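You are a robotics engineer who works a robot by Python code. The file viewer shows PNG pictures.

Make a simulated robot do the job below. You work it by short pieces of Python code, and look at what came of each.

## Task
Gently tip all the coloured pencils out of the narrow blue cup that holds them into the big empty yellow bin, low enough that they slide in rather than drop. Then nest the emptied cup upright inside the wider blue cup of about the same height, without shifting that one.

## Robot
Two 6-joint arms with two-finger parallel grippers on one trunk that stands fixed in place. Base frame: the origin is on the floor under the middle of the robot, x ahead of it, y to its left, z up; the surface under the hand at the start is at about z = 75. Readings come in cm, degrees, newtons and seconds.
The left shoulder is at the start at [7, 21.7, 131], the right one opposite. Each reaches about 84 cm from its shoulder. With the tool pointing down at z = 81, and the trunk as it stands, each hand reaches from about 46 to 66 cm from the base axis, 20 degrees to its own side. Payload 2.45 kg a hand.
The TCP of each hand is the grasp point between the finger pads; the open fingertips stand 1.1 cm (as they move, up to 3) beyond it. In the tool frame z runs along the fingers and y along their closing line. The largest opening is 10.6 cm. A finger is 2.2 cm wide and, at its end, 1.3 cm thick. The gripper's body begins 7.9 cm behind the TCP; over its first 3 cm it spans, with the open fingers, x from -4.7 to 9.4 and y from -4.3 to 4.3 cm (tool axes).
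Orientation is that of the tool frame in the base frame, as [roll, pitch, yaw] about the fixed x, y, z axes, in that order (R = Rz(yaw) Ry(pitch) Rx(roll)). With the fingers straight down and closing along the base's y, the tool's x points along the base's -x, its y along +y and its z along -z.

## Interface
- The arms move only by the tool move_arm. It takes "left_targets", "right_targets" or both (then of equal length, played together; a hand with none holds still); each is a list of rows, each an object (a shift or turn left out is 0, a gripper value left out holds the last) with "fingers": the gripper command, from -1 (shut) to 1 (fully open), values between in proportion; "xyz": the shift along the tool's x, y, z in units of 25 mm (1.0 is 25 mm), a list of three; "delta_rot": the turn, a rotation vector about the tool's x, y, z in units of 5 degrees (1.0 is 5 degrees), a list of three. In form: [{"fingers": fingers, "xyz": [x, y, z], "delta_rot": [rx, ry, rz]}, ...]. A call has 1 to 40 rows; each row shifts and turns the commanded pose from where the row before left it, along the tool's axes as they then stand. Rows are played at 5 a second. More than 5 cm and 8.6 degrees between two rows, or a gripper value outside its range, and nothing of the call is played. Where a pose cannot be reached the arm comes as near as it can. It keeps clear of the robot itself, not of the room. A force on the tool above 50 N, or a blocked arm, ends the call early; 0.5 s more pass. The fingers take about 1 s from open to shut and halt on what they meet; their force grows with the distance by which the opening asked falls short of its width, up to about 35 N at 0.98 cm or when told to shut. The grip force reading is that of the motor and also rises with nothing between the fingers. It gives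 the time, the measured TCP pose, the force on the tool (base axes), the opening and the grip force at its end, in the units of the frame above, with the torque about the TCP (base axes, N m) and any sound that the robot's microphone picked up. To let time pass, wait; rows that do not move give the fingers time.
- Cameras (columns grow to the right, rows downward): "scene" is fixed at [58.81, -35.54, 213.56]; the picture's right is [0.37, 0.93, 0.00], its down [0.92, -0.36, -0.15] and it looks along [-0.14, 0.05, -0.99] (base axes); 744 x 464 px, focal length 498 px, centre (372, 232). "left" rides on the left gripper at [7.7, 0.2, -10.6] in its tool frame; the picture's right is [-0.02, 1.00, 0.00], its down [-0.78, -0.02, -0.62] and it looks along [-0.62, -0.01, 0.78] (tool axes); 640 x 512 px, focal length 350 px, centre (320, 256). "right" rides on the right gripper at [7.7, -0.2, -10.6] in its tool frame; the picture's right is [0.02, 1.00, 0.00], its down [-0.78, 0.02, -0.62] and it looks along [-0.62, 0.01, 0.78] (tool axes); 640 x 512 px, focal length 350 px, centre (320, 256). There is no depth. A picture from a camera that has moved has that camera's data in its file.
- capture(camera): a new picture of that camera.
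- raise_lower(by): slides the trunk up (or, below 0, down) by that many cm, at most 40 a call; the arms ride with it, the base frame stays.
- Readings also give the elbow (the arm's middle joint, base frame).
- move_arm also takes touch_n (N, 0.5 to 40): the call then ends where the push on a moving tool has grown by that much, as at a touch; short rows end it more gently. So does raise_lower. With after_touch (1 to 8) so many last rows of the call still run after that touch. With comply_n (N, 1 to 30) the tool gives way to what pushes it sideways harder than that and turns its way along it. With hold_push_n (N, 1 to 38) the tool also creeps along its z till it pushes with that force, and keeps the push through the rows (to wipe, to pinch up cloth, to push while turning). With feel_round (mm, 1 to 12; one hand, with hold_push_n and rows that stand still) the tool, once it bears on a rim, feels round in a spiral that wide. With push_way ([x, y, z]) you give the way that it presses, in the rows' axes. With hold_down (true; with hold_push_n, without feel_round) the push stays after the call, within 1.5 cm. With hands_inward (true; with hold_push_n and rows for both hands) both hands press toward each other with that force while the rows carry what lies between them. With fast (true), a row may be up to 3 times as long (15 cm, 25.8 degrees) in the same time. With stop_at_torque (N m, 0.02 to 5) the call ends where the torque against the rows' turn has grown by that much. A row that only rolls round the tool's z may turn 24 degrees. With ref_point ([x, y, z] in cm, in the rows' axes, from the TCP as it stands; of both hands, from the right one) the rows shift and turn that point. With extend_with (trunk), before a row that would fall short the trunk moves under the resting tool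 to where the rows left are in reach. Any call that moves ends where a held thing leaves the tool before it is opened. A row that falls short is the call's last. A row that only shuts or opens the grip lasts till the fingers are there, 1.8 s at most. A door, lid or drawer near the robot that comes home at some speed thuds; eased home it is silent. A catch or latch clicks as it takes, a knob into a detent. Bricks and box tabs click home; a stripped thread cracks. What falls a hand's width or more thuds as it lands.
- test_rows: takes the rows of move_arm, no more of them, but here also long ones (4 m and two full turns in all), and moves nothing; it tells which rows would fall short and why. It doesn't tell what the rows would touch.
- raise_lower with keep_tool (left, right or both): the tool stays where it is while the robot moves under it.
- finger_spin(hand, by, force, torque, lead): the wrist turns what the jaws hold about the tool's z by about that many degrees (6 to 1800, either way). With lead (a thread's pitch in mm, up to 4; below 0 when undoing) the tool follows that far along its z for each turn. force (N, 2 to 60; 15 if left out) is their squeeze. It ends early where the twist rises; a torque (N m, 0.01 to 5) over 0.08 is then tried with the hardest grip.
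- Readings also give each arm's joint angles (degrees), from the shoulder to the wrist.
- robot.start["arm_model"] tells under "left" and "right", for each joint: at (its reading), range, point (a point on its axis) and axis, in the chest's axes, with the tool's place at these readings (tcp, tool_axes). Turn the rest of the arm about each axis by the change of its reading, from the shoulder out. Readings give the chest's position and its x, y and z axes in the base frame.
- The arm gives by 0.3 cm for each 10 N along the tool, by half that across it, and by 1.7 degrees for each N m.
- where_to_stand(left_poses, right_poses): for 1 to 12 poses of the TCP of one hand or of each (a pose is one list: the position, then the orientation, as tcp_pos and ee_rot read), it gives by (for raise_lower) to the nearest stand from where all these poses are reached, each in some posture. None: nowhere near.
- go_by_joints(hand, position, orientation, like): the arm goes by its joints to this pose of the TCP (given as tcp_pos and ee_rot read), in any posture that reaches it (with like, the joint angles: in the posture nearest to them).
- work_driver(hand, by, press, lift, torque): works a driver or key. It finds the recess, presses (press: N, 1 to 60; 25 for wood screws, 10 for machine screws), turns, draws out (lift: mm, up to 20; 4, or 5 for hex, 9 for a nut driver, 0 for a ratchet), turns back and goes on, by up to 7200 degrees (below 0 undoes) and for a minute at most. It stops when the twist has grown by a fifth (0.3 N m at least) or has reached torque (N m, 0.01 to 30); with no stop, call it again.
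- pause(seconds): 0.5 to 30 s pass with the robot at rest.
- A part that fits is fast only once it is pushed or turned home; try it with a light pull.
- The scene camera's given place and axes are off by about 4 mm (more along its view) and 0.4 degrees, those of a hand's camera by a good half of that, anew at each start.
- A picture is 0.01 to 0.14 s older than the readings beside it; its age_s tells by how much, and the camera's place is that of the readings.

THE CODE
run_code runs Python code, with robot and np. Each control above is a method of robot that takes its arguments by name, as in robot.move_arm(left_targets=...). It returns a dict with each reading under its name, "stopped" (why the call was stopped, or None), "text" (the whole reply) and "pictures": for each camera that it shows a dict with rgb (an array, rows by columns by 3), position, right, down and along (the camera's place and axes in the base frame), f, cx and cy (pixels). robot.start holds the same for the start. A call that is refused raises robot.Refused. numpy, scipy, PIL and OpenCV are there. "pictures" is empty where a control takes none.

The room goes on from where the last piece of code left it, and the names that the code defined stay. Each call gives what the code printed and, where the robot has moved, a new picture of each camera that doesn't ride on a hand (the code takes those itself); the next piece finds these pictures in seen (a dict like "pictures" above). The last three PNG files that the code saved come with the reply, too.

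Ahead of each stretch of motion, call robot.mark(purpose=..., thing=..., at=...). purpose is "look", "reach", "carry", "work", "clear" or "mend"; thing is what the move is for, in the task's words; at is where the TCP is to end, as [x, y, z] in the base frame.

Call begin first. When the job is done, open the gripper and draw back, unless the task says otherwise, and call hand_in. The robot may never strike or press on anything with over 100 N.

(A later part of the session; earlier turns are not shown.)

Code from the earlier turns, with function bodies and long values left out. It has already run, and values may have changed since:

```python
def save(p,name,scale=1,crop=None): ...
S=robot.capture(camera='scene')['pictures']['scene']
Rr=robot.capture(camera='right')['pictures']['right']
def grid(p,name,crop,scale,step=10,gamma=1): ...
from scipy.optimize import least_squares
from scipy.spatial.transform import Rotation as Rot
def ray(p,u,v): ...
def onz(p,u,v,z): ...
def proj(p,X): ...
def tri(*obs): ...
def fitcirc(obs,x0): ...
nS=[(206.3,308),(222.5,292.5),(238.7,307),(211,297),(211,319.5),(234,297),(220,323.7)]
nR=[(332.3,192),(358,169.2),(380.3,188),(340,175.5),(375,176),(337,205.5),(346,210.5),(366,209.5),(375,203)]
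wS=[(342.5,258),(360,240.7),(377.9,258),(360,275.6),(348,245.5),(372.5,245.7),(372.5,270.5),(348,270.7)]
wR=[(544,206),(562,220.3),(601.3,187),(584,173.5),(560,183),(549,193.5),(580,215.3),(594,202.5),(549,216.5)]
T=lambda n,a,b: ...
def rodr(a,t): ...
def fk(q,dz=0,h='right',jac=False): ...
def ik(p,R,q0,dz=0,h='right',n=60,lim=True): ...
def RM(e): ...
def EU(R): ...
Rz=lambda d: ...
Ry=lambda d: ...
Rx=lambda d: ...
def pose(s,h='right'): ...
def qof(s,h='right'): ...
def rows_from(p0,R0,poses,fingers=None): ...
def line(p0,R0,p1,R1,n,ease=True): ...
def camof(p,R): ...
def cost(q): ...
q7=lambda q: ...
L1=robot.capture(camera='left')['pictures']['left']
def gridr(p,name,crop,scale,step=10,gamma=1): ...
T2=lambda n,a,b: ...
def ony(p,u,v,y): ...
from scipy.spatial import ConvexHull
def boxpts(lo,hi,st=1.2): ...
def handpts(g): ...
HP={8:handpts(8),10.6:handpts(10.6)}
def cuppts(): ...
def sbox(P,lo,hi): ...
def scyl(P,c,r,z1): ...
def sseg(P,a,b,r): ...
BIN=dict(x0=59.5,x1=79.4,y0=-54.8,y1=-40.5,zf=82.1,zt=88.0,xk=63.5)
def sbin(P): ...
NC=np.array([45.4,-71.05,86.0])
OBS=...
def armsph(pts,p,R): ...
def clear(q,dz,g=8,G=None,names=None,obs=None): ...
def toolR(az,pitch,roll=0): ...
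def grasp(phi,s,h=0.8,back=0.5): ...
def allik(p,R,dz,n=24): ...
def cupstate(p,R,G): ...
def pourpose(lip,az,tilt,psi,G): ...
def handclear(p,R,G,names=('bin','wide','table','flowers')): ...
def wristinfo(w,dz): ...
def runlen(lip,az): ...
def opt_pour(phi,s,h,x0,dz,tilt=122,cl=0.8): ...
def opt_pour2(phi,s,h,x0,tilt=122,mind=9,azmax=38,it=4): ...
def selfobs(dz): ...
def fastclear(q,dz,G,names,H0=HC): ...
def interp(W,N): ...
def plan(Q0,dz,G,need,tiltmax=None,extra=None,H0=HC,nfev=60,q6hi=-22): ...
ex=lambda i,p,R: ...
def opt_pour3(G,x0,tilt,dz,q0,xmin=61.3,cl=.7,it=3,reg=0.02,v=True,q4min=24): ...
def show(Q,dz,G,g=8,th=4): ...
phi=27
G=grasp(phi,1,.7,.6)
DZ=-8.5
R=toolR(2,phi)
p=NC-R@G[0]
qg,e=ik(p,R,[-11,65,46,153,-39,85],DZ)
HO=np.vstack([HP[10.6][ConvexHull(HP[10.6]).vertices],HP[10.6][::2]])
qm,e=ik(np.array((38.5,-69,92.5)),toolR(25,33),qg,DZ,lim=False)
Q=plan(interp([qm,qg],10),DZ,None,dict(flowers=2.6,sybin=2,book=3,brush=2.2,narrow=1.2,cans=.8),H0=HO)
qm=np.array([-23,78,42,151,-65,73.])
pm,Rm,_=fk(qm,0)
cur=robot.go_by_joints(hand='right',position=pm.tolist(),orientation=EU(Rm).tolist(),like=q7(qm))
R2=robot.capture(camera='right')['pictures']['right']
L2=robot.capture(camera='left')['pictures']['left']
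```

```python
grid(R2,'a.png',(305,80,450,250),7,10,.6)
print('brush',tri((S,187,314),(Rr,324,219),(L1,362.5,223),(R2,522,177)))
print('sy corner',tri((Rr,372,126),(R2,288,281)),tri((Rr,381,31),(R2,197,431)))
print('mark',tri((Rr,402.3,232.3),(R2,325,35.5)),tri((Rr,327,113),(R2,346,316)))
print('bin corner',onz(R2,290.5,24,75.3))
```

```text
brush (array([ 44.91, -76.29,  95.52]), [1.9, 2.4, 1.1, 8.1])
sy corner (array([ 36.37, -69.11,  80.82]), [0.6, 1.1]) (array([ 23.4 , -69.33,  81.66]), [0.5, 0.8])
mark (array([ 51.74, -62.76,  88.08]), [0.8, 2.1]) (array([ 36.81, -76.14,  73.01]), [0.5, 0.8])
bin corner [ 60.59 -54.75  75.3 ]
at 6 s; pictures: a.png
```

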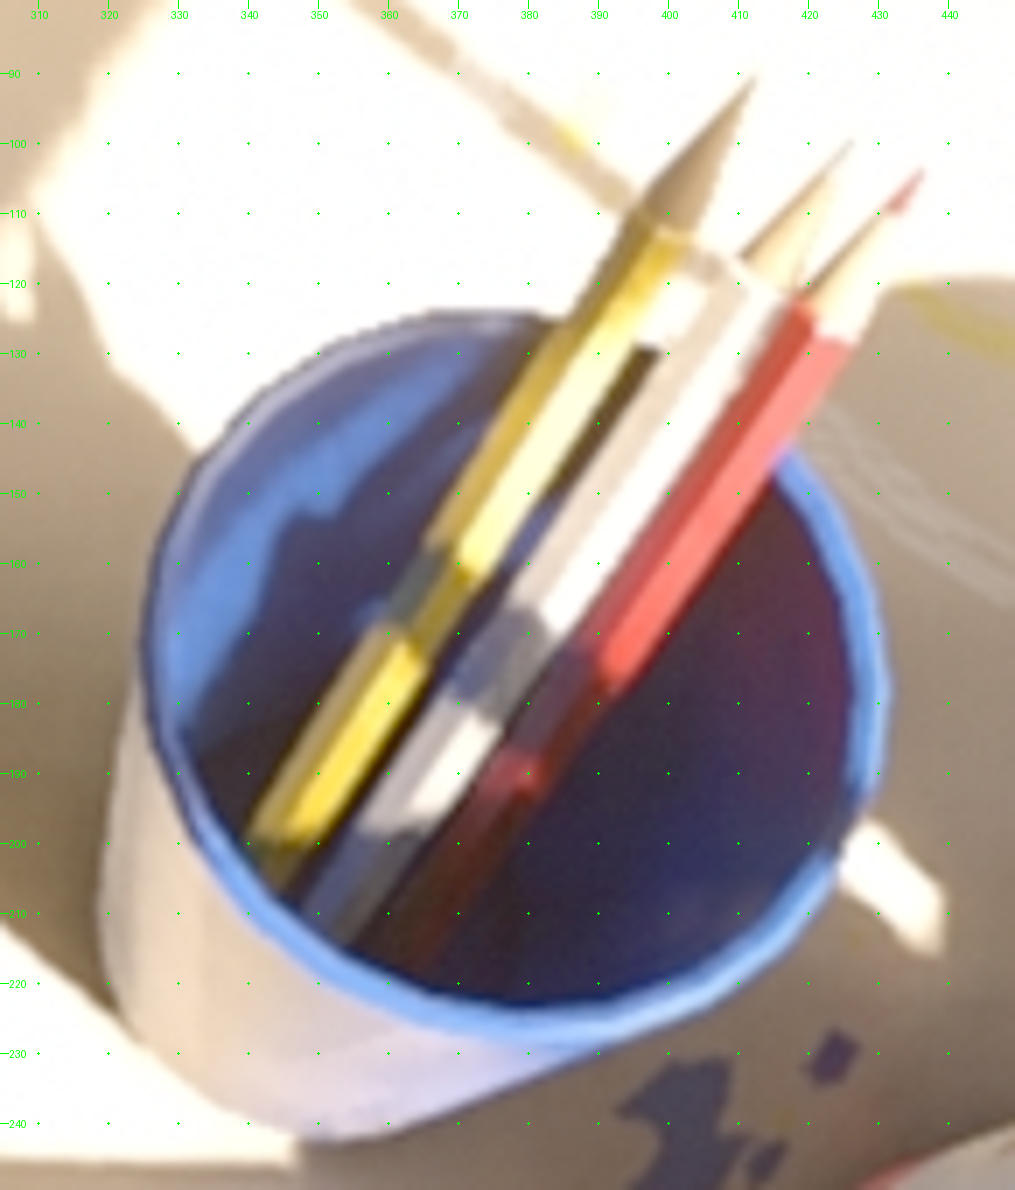

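```python
nR2=[(324.4,171),(332.5,144.5),(350,129),(373,123.8),(418,143),(427,158),(431.6,180),(424,203),(410,220),(382,228.7),(360,224),(340,211),(329.5,194)]
for z in (85.5,86,86.5):
    P=np.array([onz(R2,u,v,z)[:2] for u,v in nR2]);s=least_squares(lambda x:np.hypot(*(P-x[:2]).T)-x[2],[45,-71,4]);print(z,s.x,s.fun.std())
cur=robot.raise_lower(by=-8.4);print(cur['text'])
R3=robot.capture(camera='right')['pictures']['right'];L3=robot.capture(camera='left')['pictures']['left']
grid(R3,'a.png',(0,0,640,512),2,40,.8);gridr(L3,'b.png',(180,40,480,390),3.5,20,.7);grid(R3,'c.png',(310,0,510,210),5.5,10,.7)
```

```text
85.5 [ 46.35 -70.87   4.06] 0.03324921714503346
86 [ 46.11 -70.84   3.98] 0.032568995845012695
86.5 [ 45.88 -70.82   3.89] 0.031888774544991276
t: 7.9
left_tcp_pos: [31.04, 27.05, 104.67]
left_ee_rot: [-92.9, -0.1, 154.9]
left_wrist_force: [-0.1, 0.1, -0.1]
left_moment: [-0.02, 0.0, 0.0]
left_finger_gap: 10.57
left_finger_force: 0.0
left_joint angles: [-8.7, 64.2, 0.0, 98.7, 148.8, -106.9, -6.1]
left_elbow: [8.15, 48.45, 109.43]
right_tcp_pos: [37.41, -69.8, 88.72]
right_ee_rot: [172.6, -45.5, 35.4]
right_wrist_force: [0.9, 0.2, -0.5]
right_moment: [-0.01, -0.01, 0.02]
right_finger_gap: 10.58
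right_finger_force: 0.0
right_joint angles: [-21.0, 77.5, 0.0, 41.2, 149.0, -65.8, 73.5]
right_elbow: [7.26, -50.57, 115.51]
trunk travel left (down, up): [-69.9, 24.1]
chest position: [0.14, -0.1, 122.99]
chest axes: [[1.0, 0.0, -0.0015], [0.0, 1.0, 0.0007], [0.0015, -0.0007, 1.0]]
at 8 s; pictures: scene, a.png, b.png, c.png
```

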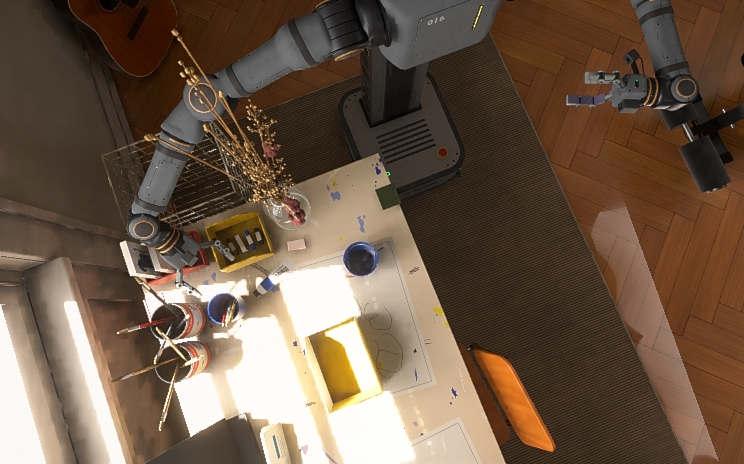

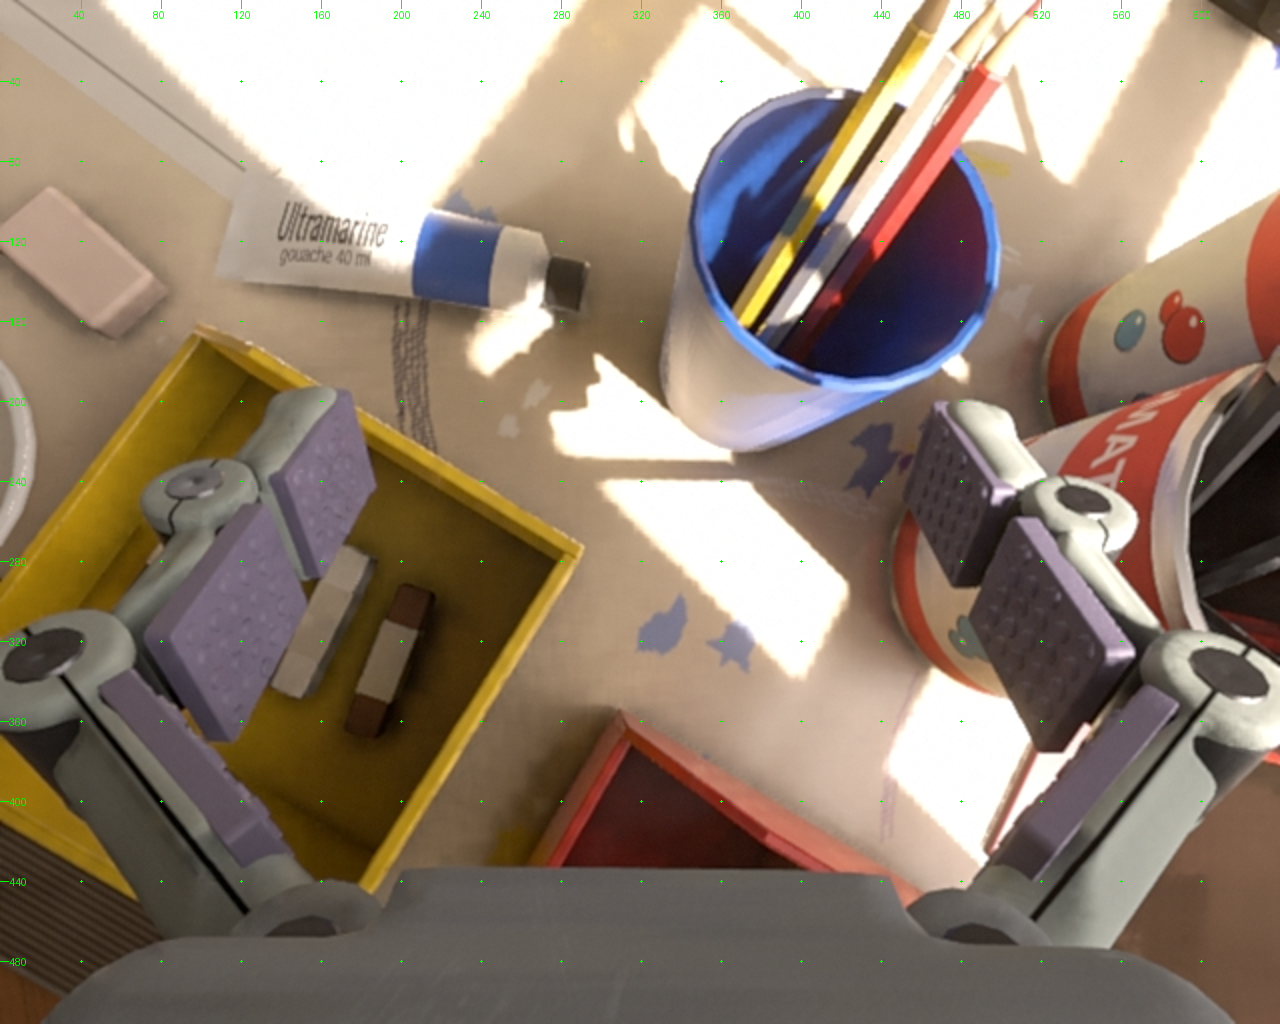

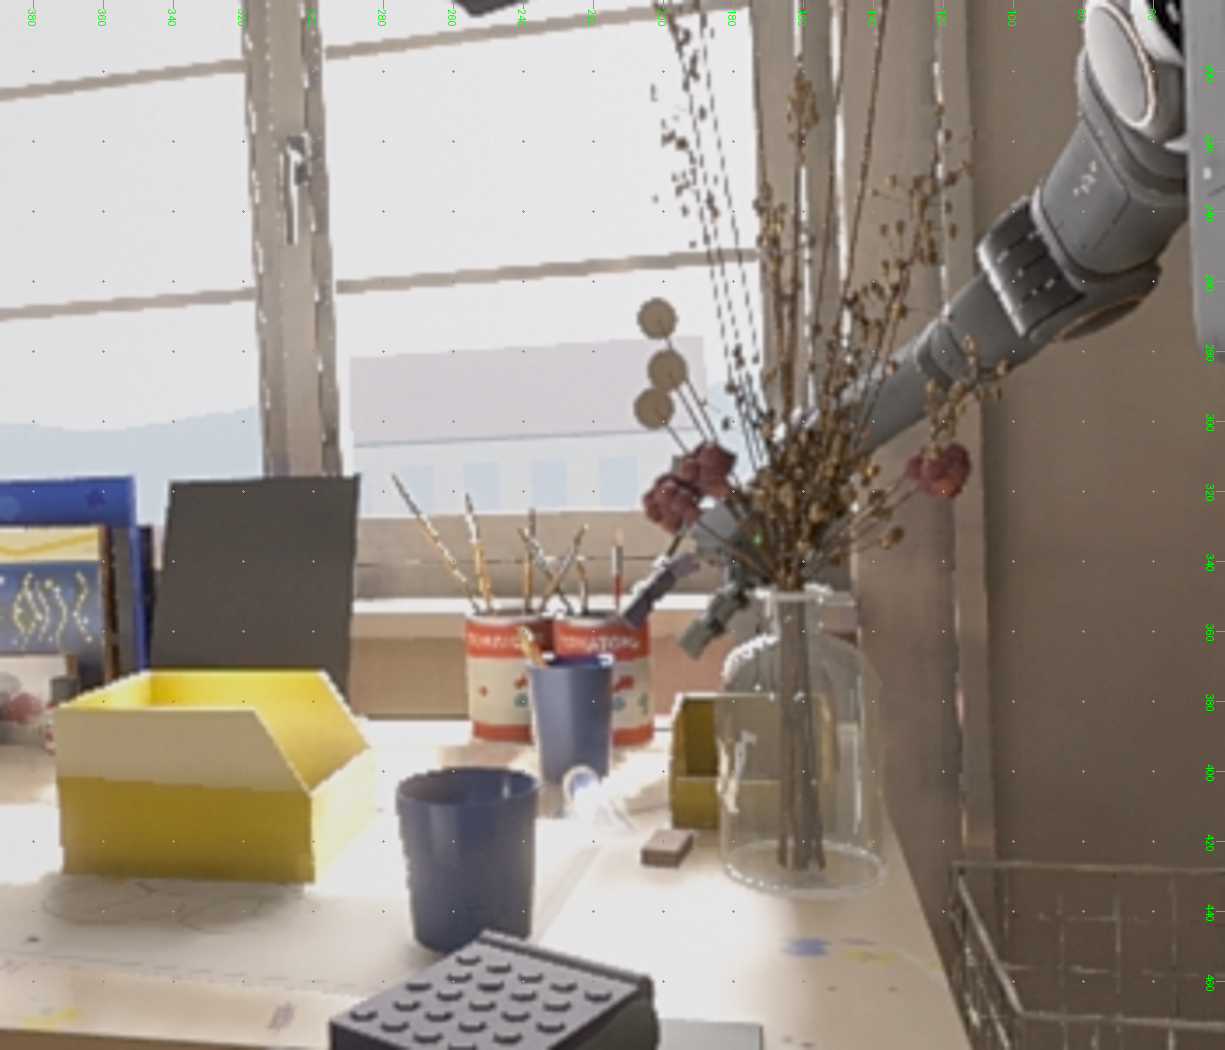

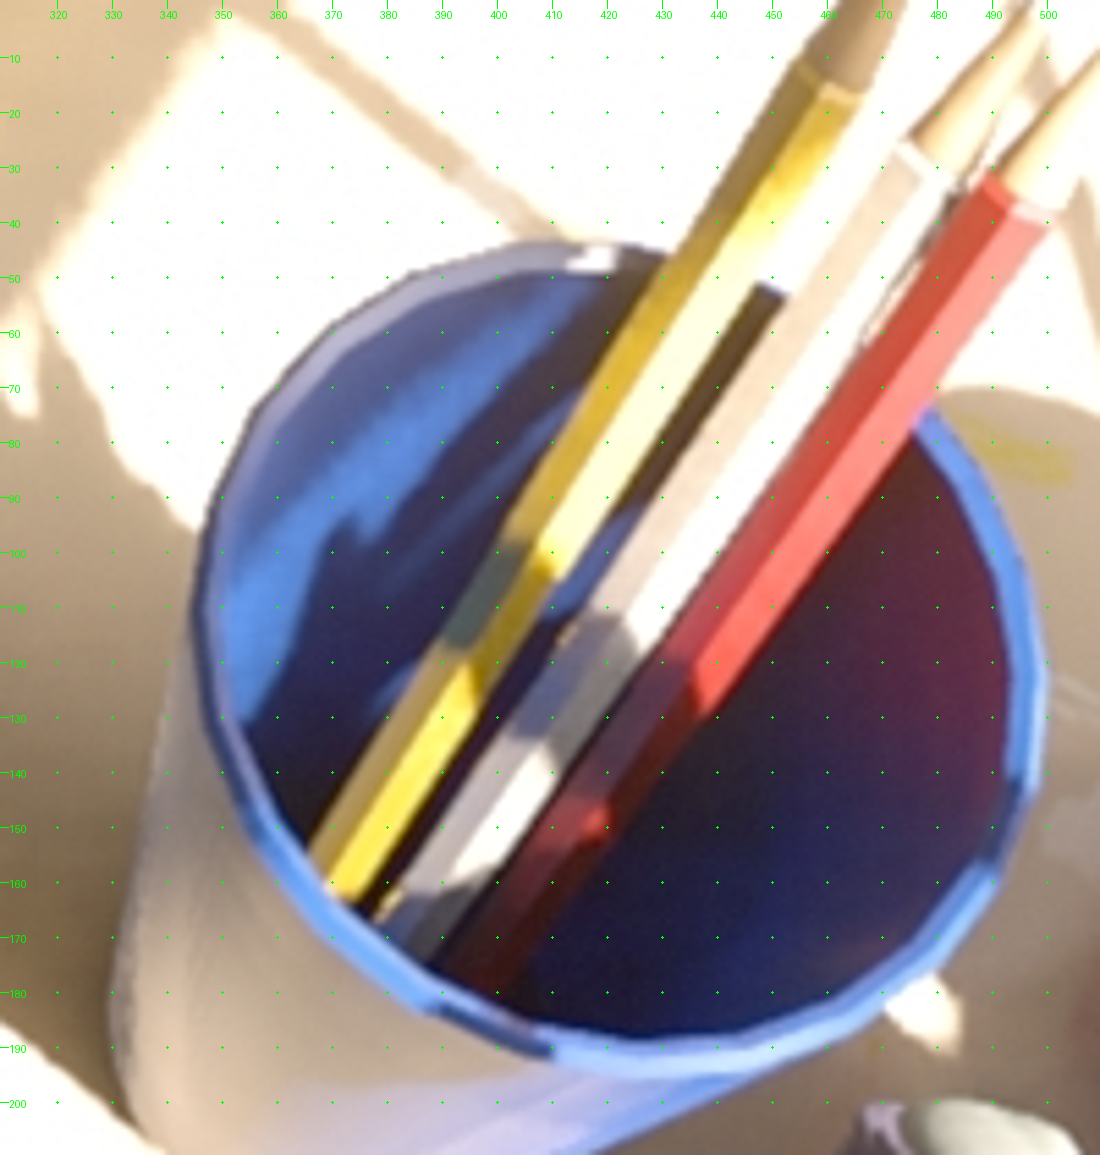

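```python
nR3=[(344.3,111),(347,92),(355.5,73.5),(369,59),(385,48.5),(407,43),(425,44),(480,74),(492,92),(498.5,112),(500.3,125),(498,144),(491,159),(479,176),(461,189),(430,195.7),(410,192.5),(386,183.5),(368,170),(354,151),(346.5,131)]
V=dict(S=(S,'s'),Rr=(Rr,'r'),R2=(R2,'r'),R3=(R3,'r'),L1=(L1,'l'),L3=(L3,'l'))
PTS=dict(
 m1=(1,dict(S=(294.7,342.8),Rr=(402.3,232.3),R2=(325,36))),
 m2=(1,dict(S=(205.5,282),Rr=(326.5,112.5),R2=(346,316),R3=(367.5,322.5))),
 m3=(1,dict(S=(213.3,275.7),Rr=(342.3,107),R2=(319.5,310),R3=(331,314))),
 m4=(1,dict(S=(210.6,325.4),Rr=(311.7,175.3),R2=(423.5,230.5))),
 sq=(1,dict(S=(366.3,282.5),Rr=(528.5,202.5))),dk=(1,dict(S=(380,248.5),Rr=(583,167.5))),
 hs=(1,dict(S=(414,270.5),Rr=(593,209.5),L3=(470,309))),yb=(1,dict(S=(340.5,238),Rr=(547.5,132),R2=(13.5,83.5))),
 bf0=(0,dict(S=(328.7,412.5),Rr=(417.5,333),L1=(399.5,345.5),L3=(371.5,346))),bf1=(0,dict(S=(382.3,392),Rr=(479,335.3),L1=(413.5,372.3),L3=(381.5,373.5))),
 bn0=(0,dict(S=(307.5,336),Rr=(429.5,247.5),L1=(422.5,283))),bn1=(0,dict(S=(355,316),L1=(439,299),L3=(405.5,300.5))),
 sy=(0,dict(S=(219,270),Rr=(371,126.5),R2=(288.5,281.5),R3=(291,274),L3=(379,193.5))),
 br=(0,dict(S=(187,314),Rr=(324,219),L1=(362.5,223),R2=(523,175))),
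 py=(0,dict(S=(225.5,326.5),Rr=(362.7,225),R2=(412.5,90.5))))
CIR=dict(n=(dict(S=nS,Rr=nR,R2=nR2,R3=nR3),[45.8,-71,86,4]),w=(dict(S=wS,Rr=wR),[46.3,-34,84.6,4.5]))
def adj(p,c):
    B=np.array([p['right'],p['down'],p['along']]).T;B2=B@Rot.from_rotvec(np.radians(c[:3])).as_matrix()
    return dict(p,position=np.array(p['position'])+B@c[3:],right=B2[:,0],down=B2[:,1],along=B2[:,2])
def BA():
    pk=list(PTS);ck=list(CIR)
    x0=np.r_[np.zeros(18),75.2,np.ravel([tri(*[(V[k][0],*uv) for k,uv in PTS[n][1].items()])[0] for n in pk]),np.ravel([CIR[k][1] for k in ck])]
    def un(x): return dict(s=x[:6],r=x[6:12],l=x[12:18]),x[18],x[19:19+3*len(pk)].reshape(-1,3),x[19+3*len(pk):].reshape(-1,4)
    def f(x):
        C,zt,X,Ci=un(x);A={k:adj(p,C[c]) for k,(p,c) in V.items()}
        r=[C['s']/[.3,.3,.3,.3,.3,.6],C['r']/[.2,.2,.2,.17,.17,.25],C['l']/[.2,.2,.2,.17,.17,.25],[(zt-75)/.5]]
        for n,P in zip(pk,X):
            if PTS[n][0]:r.append([(P[2]-zt)/.05])
            for k,uv in PTS[n][1].items():r.append((proj(A[k],P)-uv)/(.5 if k[0]=='S' else .8))
        for n,c in zip(ck,Ci):
            for k,pts in CIR[n][0].items():
                sc=np.linalg.norm(A[k]['position']-c[:3])/A[k]['f']
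                r.append([(np.hypot(*(onz(A[k],u,v,c[2])[:2]-c[:2]))-c[3])/np.hypot(sc*.8,.08) for u,v in pts])
        return np.concatenate(r)
    s=least_squares(f,x0,loss='soft_l1');C,zt,X,Ci=un(s.x)
    print('rms',s.fun.std(),C,'table',zt);[print(n,P) for n,P in zip(pk,X) if not PTS[n][0]];print(Ci)
    return C,dict(zip(pk,X)),dict(zip(ck,Ci))
CAL,XP,CI=BA()
A3=adj(L3,CAL['l']);gridr(L3,'a.png',(350,200,460,290),10,10,.8);gridr(L3,'b.png',(360,270,440,385),9,10,1)
print(fk(qof(cur),-8.54)[0],cur['right_tcp_pos'])
```

```text
rms 0.872581593671957 {'s': array([-0.33,  0.05, -0.06,  0.17,  0.05, -0.53]), 'r': array([-0.36,  0.05, -0.1 ,  0.03,  0.13,  0.01]), 'l': array([-0.12,  0.14, -0.04,  0.06,  0.03,  0.08])} table 75.38250045105033
bf0 [ 79.47 -54.65  87.88]
bf1 [ 79.84 -40.75  87.85]
bn0 [ 60.48 -54.26  81.46]
bn1 [ 60.2  -40.6   81.99]
sy [ 36.09 -69.52  82.9 ]
br [ 45.42 -76.39  95.11]
py [ 50.65 -69.92  89.11]
[[ 45.98 -71.08  85.74   4.  ]
 [ 46.9  -33.83  84.65   4.5 ]]
[ 37.51 -69.88  88.68] [37.41, -69.8, 88.72]
at 8 s; pictures: a.png, b.png
```

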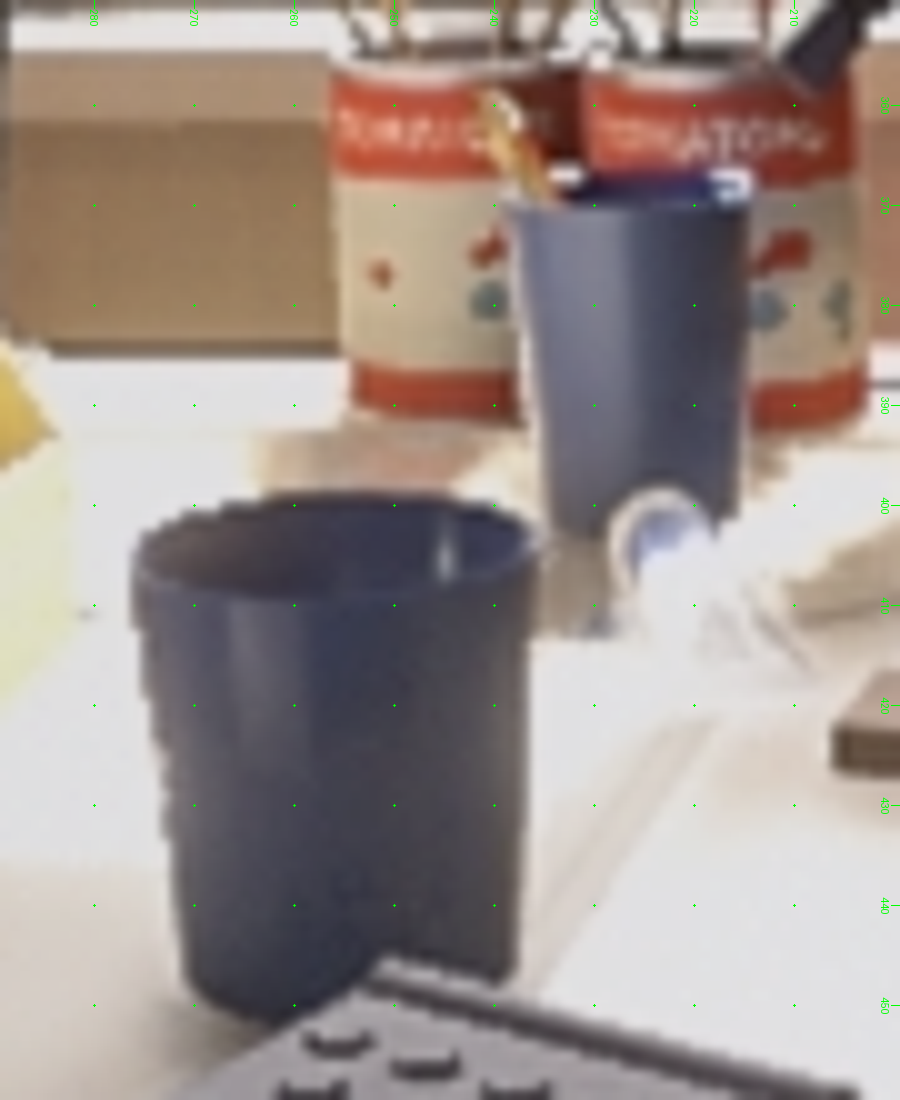

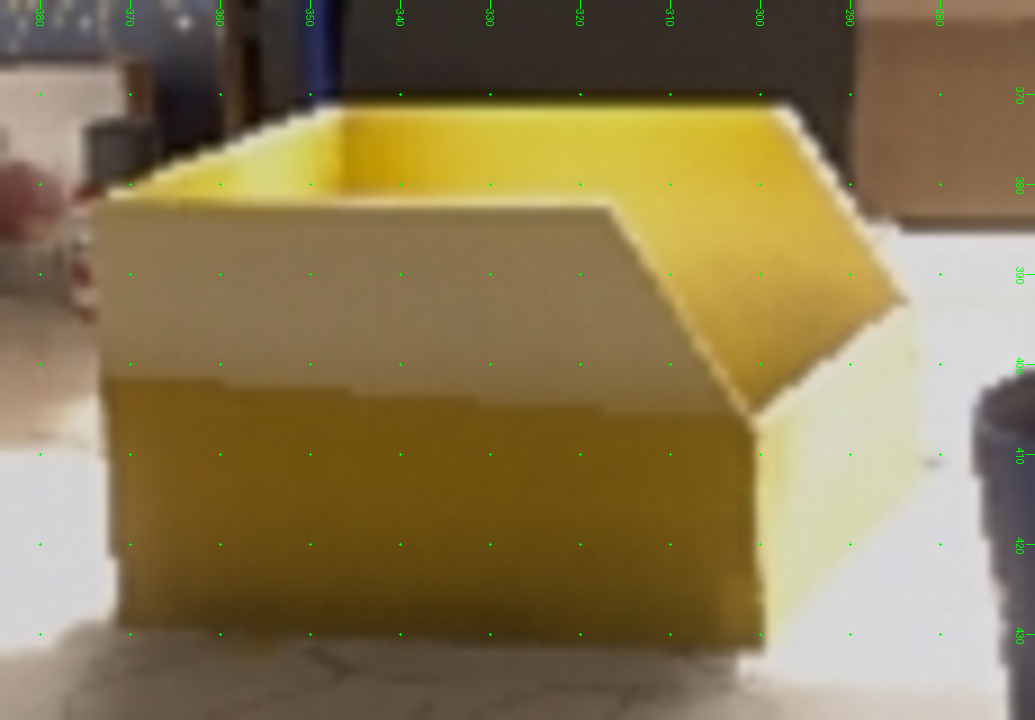

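```python
for n,uvs,y in [('wide',[(406.3,276.2),(403.3,235.3)],-33.83),('wfar',[(398.7,254)],-38.1),('wnear',[(409.3,258)],-29.5),('nar',[(369.3,239),(368,214)],-71.08),('nfar',[(366.7,226)],-75),('nnear',[(371,227)],-67.1),('bin+y',[(406,300.7),(382.5,316.5),(431.7,299.5),(382,374)],-40.5),('bin-y',[(393,283.7),(371,297)],-54.7)]:
    print(n,[ony(A3,*uv,y) for uv in uvs])
AS=adj(S,CAL['s']);A1=adj(L1,CAL['l'])
print(tri((AS,274,121),(A1,325,101),(A3,284,102)),tri((AS,249,100),(A1,256,110),(A3,218,111)))
NC=np.array([46.0,-71.08,85.78]);WC=np.array([46.9,-33.83,84.6])
BIN.update(x0=60.0,x1=80.0,y0=-54.8,y1=-40.5,zf=82.0,zt=87.9,xk=63.8)
OBS['brush']=lambda P:np.min([sseg(P,[45.4,-76.4,95.3],[44.3,-81,87],.5),sseg(P,[33.3,-83,101.2],[41.5,-83.5,86],.5),sseg(P,[55.5,-74.1,101],[54.5,-84,86],.5)],0)
OBS['sybin']=lambda P:sbox(P,[23.3,-69.6,70],[36.2,-55.3,83.0])
A3r=adj(R3,CAL['r']);print('can',onz(A3r,445,290,75.4),onz(A3r,578,275,88.6))
phi=27;G=grasp(phi,1,.55,.7)
for az in (-3,-1,1):
    R=toolR(az,phi);p=NC-R@G[0];qg,e=ik(p,R,[-11,65,46,153,-39,85],DZ);show([qg],DZ,None,10.6)
R=toolR(-1,phi);p=NC-R@G[0];qg,e=ik(p,R,[-11,65,46,153,-39,85],DZ)
q0,e=ik(*pose(cur),qof(cur),DZ)
Q=plan(interp([q0,qg],11),DZ,None,dict(flowers=2.4,sybin=2,book=3,brush=2.0,narrow=1.25,cans=.8),H0=HO)
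show(Q,DZ,None,10.6)
rowsA=rows_from(*pose(cur),[fk(q,DZ)[:2] for q in Q[1:]])
print(robot.test_rows(right_targets=rowsA)['text'])
```

```text
wide [array([ 51.73, -33.83,  83.89]), array([ 42.5 , -33.83,  84.71])]
wfar [array([ 47.64, -38.1 ,  84.54])]
wnear [array([ 46.49, -29.5 ,  84.57])]
nar [array([ 50.26, -71.08,  85.59]), array([ 42.15, -71.08,  85.96])]
nfar [array([ 46.59, -75.  ,  85.75])]
nnear [array([ 45.73, -67.1 ,  85.73])]
bin+y [array([ 60.11, -40.5 ,  81.94]), array([ 63.96, -40.5 ,  87.74]), array([ 60.13, -40.5 ,  75.56]), array([ 79.9 , -40.5 ,  87.83])]
bin-y [array([ 60.33, -54.7 ,  81.72]), array([ 64.02, -54.7 ,  88.05])]
(array([ 13.78, -40.77, 108.7 ]), [0.6, 1.2, 1.3]) (array([ 14.65, -43.07, 123.63]), [0.2, 0.2, 0.2])
can [ 41.83 -80.24  75.4 ] [ 41.71 -79.5   88.6 ]
[-16  66  50 163 -34  80] [ 45.3 -71.   85.2] az -3 dn 27 tilt 0 {'flowers': 3.2, 'sybin': 2.1, 'red': 3.4, 'cans': 0.9, 'brush': 2.0, 'narrow': 1.3}
[-12  65  46 159 -38  81] [ 45.3 -71.1  85.2] az -1 dn 27 tilt 0 {'flowers': 2.7, 'sybin': 2.1, 'red': 3.4, 'cans': 0.9, 'brush': 1.9, 'narrow': 1.3}
[ -8  63  43 154 -43  81] [ 45.3 -71.1  85.2] az 1 dn 27 tilt 0 {'flowers': 2.1, 'sybin': 2.1, 'red': 3.4, 'cans': 0.8, 'brush': 1.7, 'narrow': 1.3}
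[-22  78  42 150 -65  73] [ 37.4 -69.8  88.7] az 25 dn 44 tilt 0 {'flowers': 3.0, 'sybin': 3.6, 'cans': 3.5, 'narrow': 3.1}
[-21  77  42 151 -63  74] [ 38.2 -70.   88.2] az 22 dn 42 tilt 0 {'flowers': 3.1, 'sybin': 3.0, 'book': 3.8, 'cans': 3.0, 'narrow': 2.6}
[-20  75  42 152 -60  75] [ 39.  -70.2  87.6] az 19 dn 40 tilt 0 {'flowers': 3.1, 'sybin': 2.5, 'book': 3.5, 'cans': 2.6, 'brush': 3.7, 'narrow': 2.1}
[-20  74  43 153 -57  76] [ 39.7 -70.3  87.2] az 16 dn 39 tilt 0 {'flowers': 3.2, 'sybin': 2.5, 'book': 3.4, 'cans': 2.3, 'brush': 3.4, 'narrow': 1.7}
[-19  72  43 154 -55  77] [ 40.4 -70.5  86.7] az 13 dn 37 tilt 0 {'flowers': 3.2, 'sybin': 2.8, 'book': 3.3, 'cans': 2.0, 'brush': 3.1, 'narrow': 1.4}
[-18  71  44 155 -52  78] [ 41.1 -70.6  86.3] az 11 dn 35 tilt 0 {'flowers': 3.2, 'sybin': 2.9, 'book': 3.4, 'cans': 1.7, 'brush': 2.8, 'narrow': 1.2}
[-17  70  44 155 -49  78] [ 41.8 -70.7  86. ] az 8 dn 34 tilt 0 {'flowers': 3.2, 'sybin': 3.1, 'book': 3.6, 'cans': 1.4, 'brush': 2.6, 'narrow': 1.0}
[-16  68  44 156 -47  79] [ 42.6 -70.8  85.6] az 6 dn 32 tilt 0 {'flowers': 3.1, 'sybin': 3.3, 'red': 3.5, 'book': 3.9, 'cans': 1.2, 'brush': 2.4, 'narrow': 1.0}
[-15  67  45 157 -44  80] [ 43.4 -70.9  85.4] az 4 dn 30 tilt 0 {'flowers': 3.0, 'sybin': 2.8, 'red': 3.2, 'cans': 1.0, 'brush': 2.2, 'narrow': 1.0}
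[-13  66  46 158 -41  80] [ 44.3 -71.   85.2] az 1 dn 29 tilt 0 {'flowers': 2.9, 'sybin': 2.4, 'red': 3.3, 'cans': 0.9, 'brush': 2.0, 'narrow': 1.2}
[-12  65  46 159 -38  81] [ 45.3 -71.1  85.2] az -1 dn 27 tilt 0 {'flowers': 2.7, 'sybin': 2.1, 'red': 3.4, 'cans': 0.9, 'brush': 1.9, 'narrow': 1.3}
every row is in reach
at 8 s; pictures: scene
```

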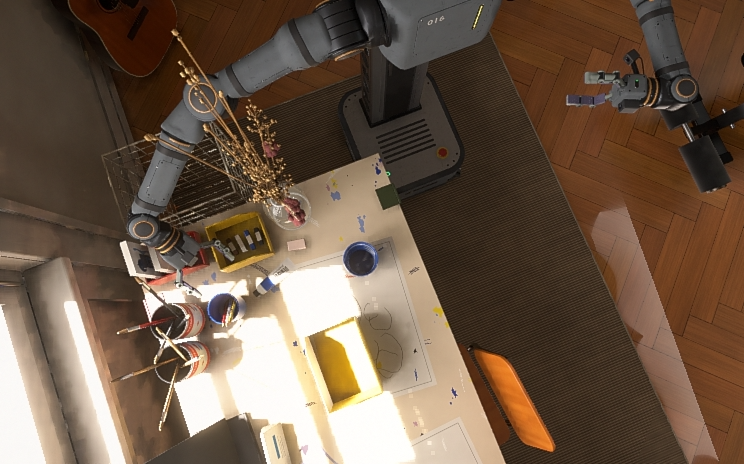

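```python
fg=lambda g:2*g/10.6-1
def brief(s): print('t',s['t'],'stopped',s['stopped'],'\n',*[f"{k}={s['right_'+k]}" for k in ('tcp_pos','ee_rot','wrist_force','moment','finger_gap','finger_force','joint angles','elbow')],'chest',s['chest position'],[l for l in s['text'].split('\n') if not l.startswith(('left_','right_','chest','trunk','t:'))])
def shots():
    return robot.capture(camera='right')['pictures']['right'],robot.capture(camera='left')['pictures']['left']
ps=[fk(q,DZ)[:2] for q in Q[1:]]
cur=robot.move_arm(right_targets=rows_from(*pose(cur),ps,[1]*7+[fg(9.7)]*3));CMD=ps[-1];brief(cur);print(CMD[0],EU(CMD[1]))
R4,L4=shots();grid(R4,'a.png',(0,0,640,512),2,40,.8);gridr(L4,'b.png',(200,60,440,270),4.5,20,.7)
```

```text
t 10.5 stopped None 
 tcp_pos=[45.36, -70.98, 85.12] ee_rot=[-180.0, -62.9, -1.2] wrist_force=[-0.2, -0.3, -0.5] moment=[0.0, -0.03, -0.04] finger_gap=9.66 finger_force=0.1 joint angles=[-11.0, 63.9, 0.0, 45.6, 157.5, -38.5, 81.4] elbow=[7.57, -48.26, 108.94] chest [0.18, -0.09, 122.98] ["right joints allow a turn about the tool's z of: [90.0, -250.0]"]
[ 45.3  -71.07  85.23] [180. -63.  -1.]
at 10 s; pictures: scene, a.png, b.png
```

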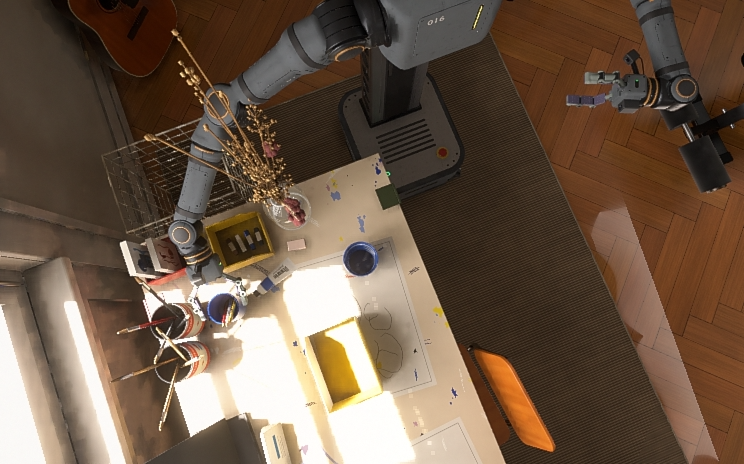

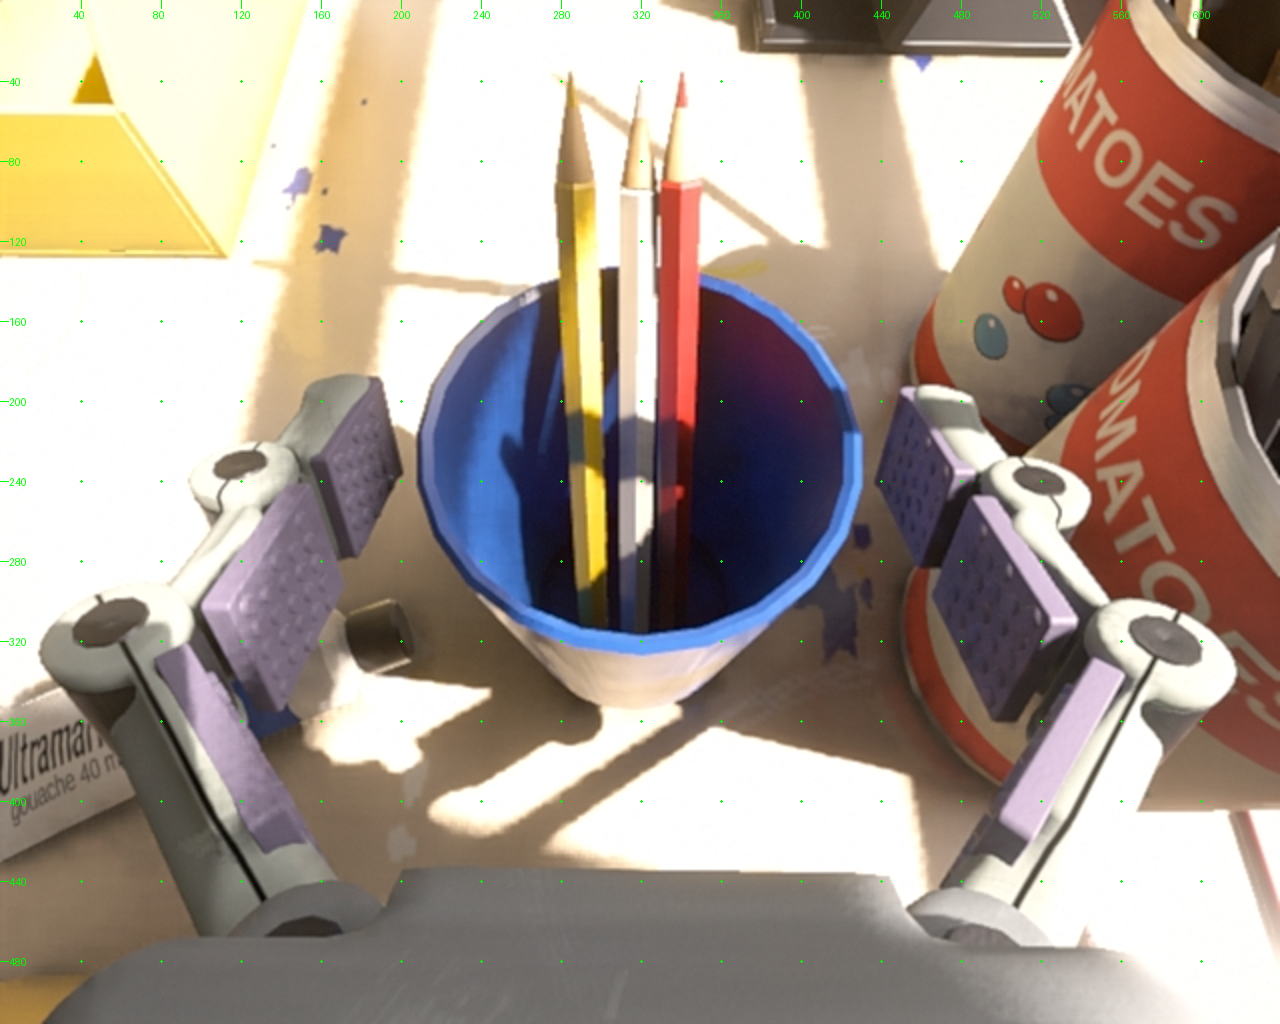

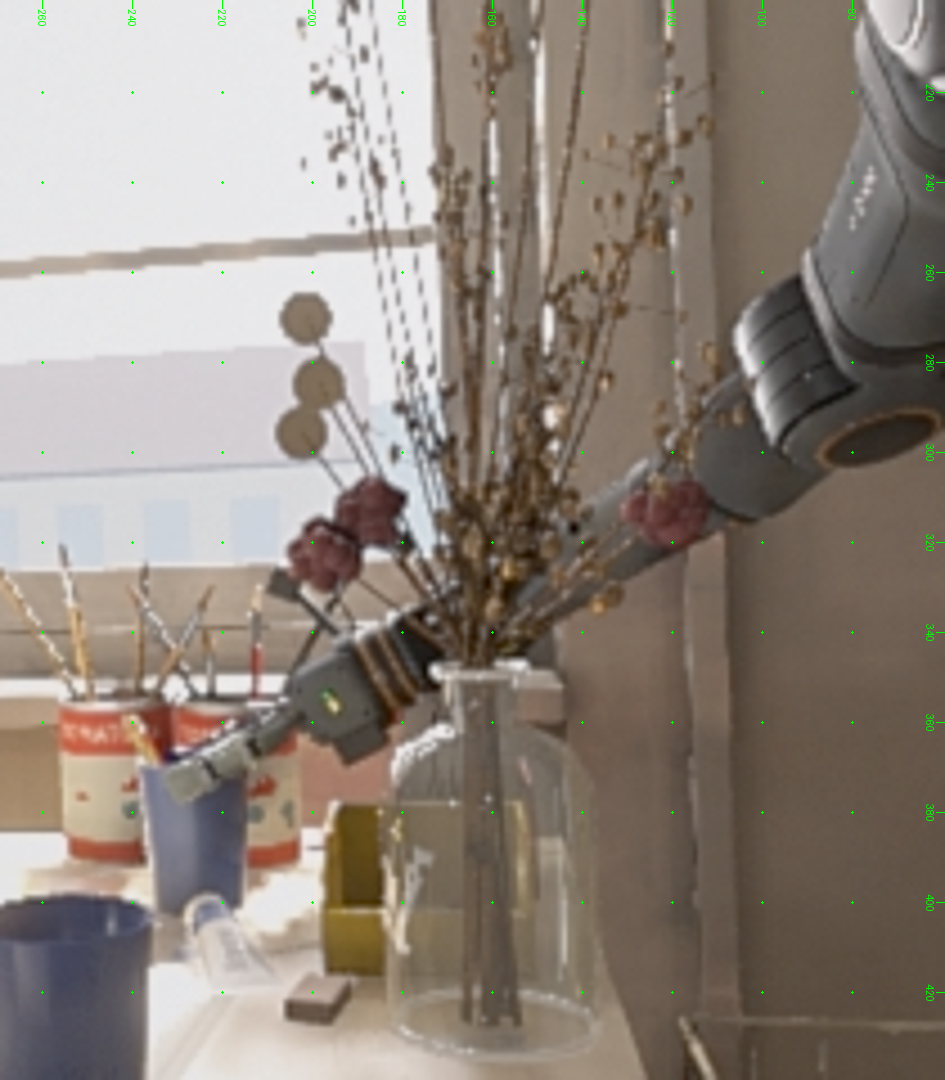

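```python
cur=robot.move_arm(right_targets=[{'fingers':fg(8.3)},{'fingers':fg(7.15)}]);brief(cur)
R5,L5=shots();grid(R5,'a.png',(130,20,510,370),3.3,20,.8);gridr(L5,'b.png',(345,190,410,250),14,10,.7)
```

```text
t 11.8 stopped None 
 tcp_pos=[45.4, -71.06, 85.16] ee_rot=[-179.9, -62.9, -1.3] wrist_force=[-0.4, -0.8, 2.9] moment=[-0.03, 0.0, 0.0] finger_gap=7.56 finger_force=10.8 joint angles=[-11.1, 64.1, 0.0, 45.6, 157.5, -38.5, 81.5] elbow=[7.42, -48.68, 109.2] chest [0.16, -0.08, 122.99] ["right joints allow a turn about the tool's z of: [90.0, -250.0]"]
at 12 s; pictures: scene, a.png, b.png
```

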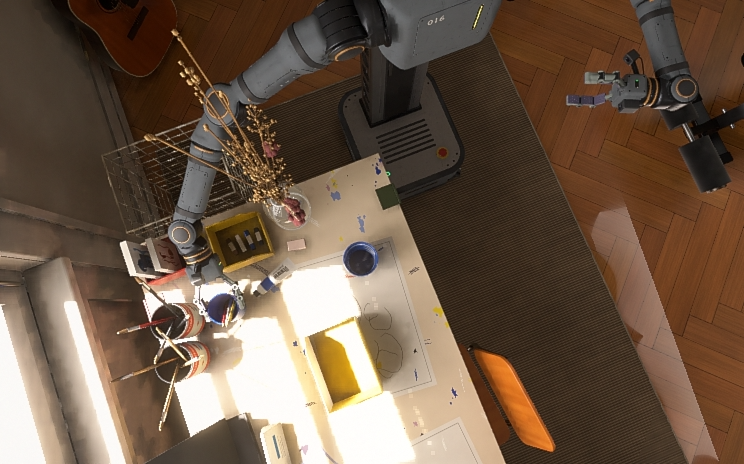

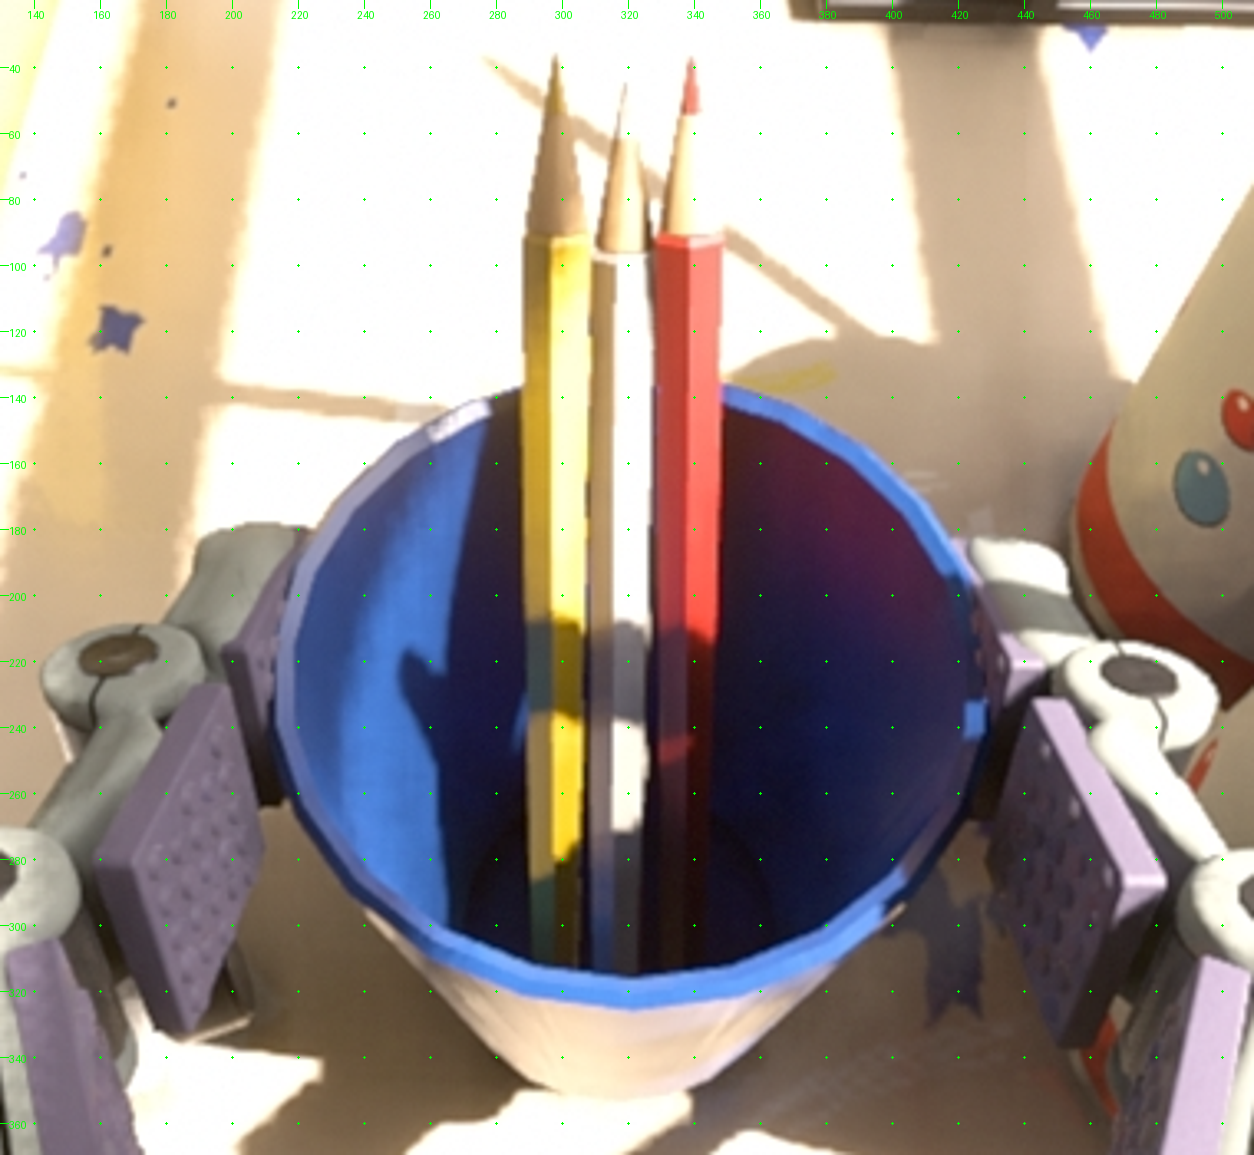

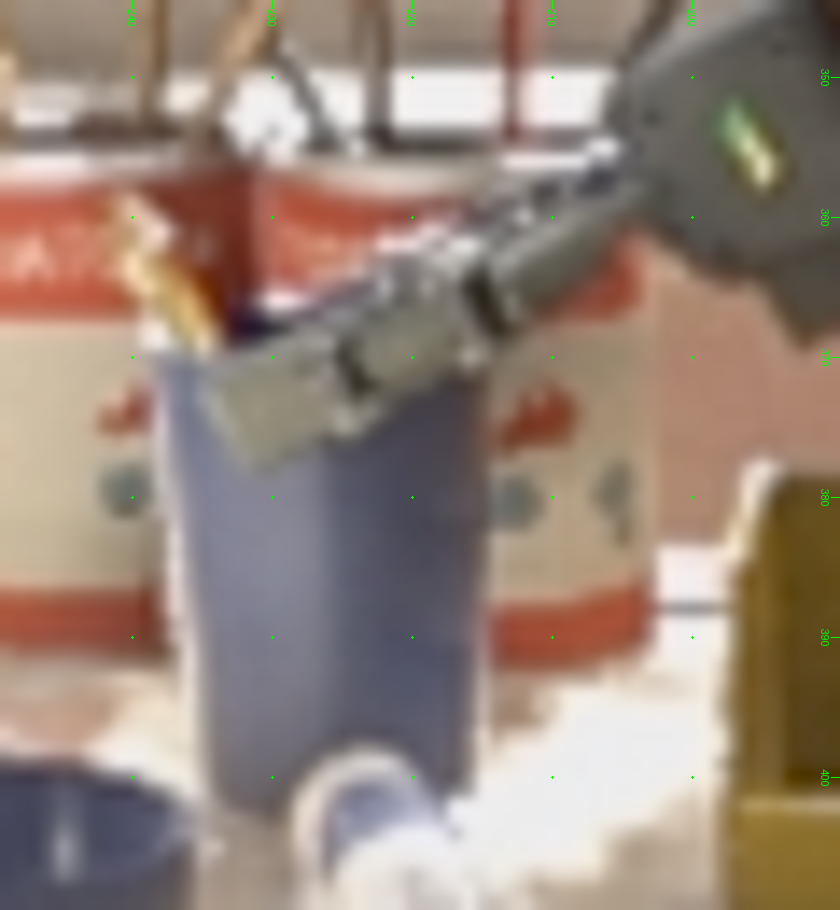

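```python
grid(R4,'a.png',(130,20,510,370),3.3,20,.8)
a=np.asarray(R4['rgb']).astype(float);b=np.asarray(R5['rgb']).astype(float)
ov=np.stack([a.mean(2),b.mean(2),b.mean(2)],-1)
grid(dict(rgb=ov),'b.png',(130,20,510,370),3.3,20,.8)
print(R4['position'],R5['position'],R4['along'],R5['along'])
```

```text
[ 39.43 -70.95  96.85] [ 39.42 -70.92  96.94] [ 0.41 -0.02 -0.91] [ 0.41 -0.02 -0.91]
at 12 s; pictures: a.png, b.png
```

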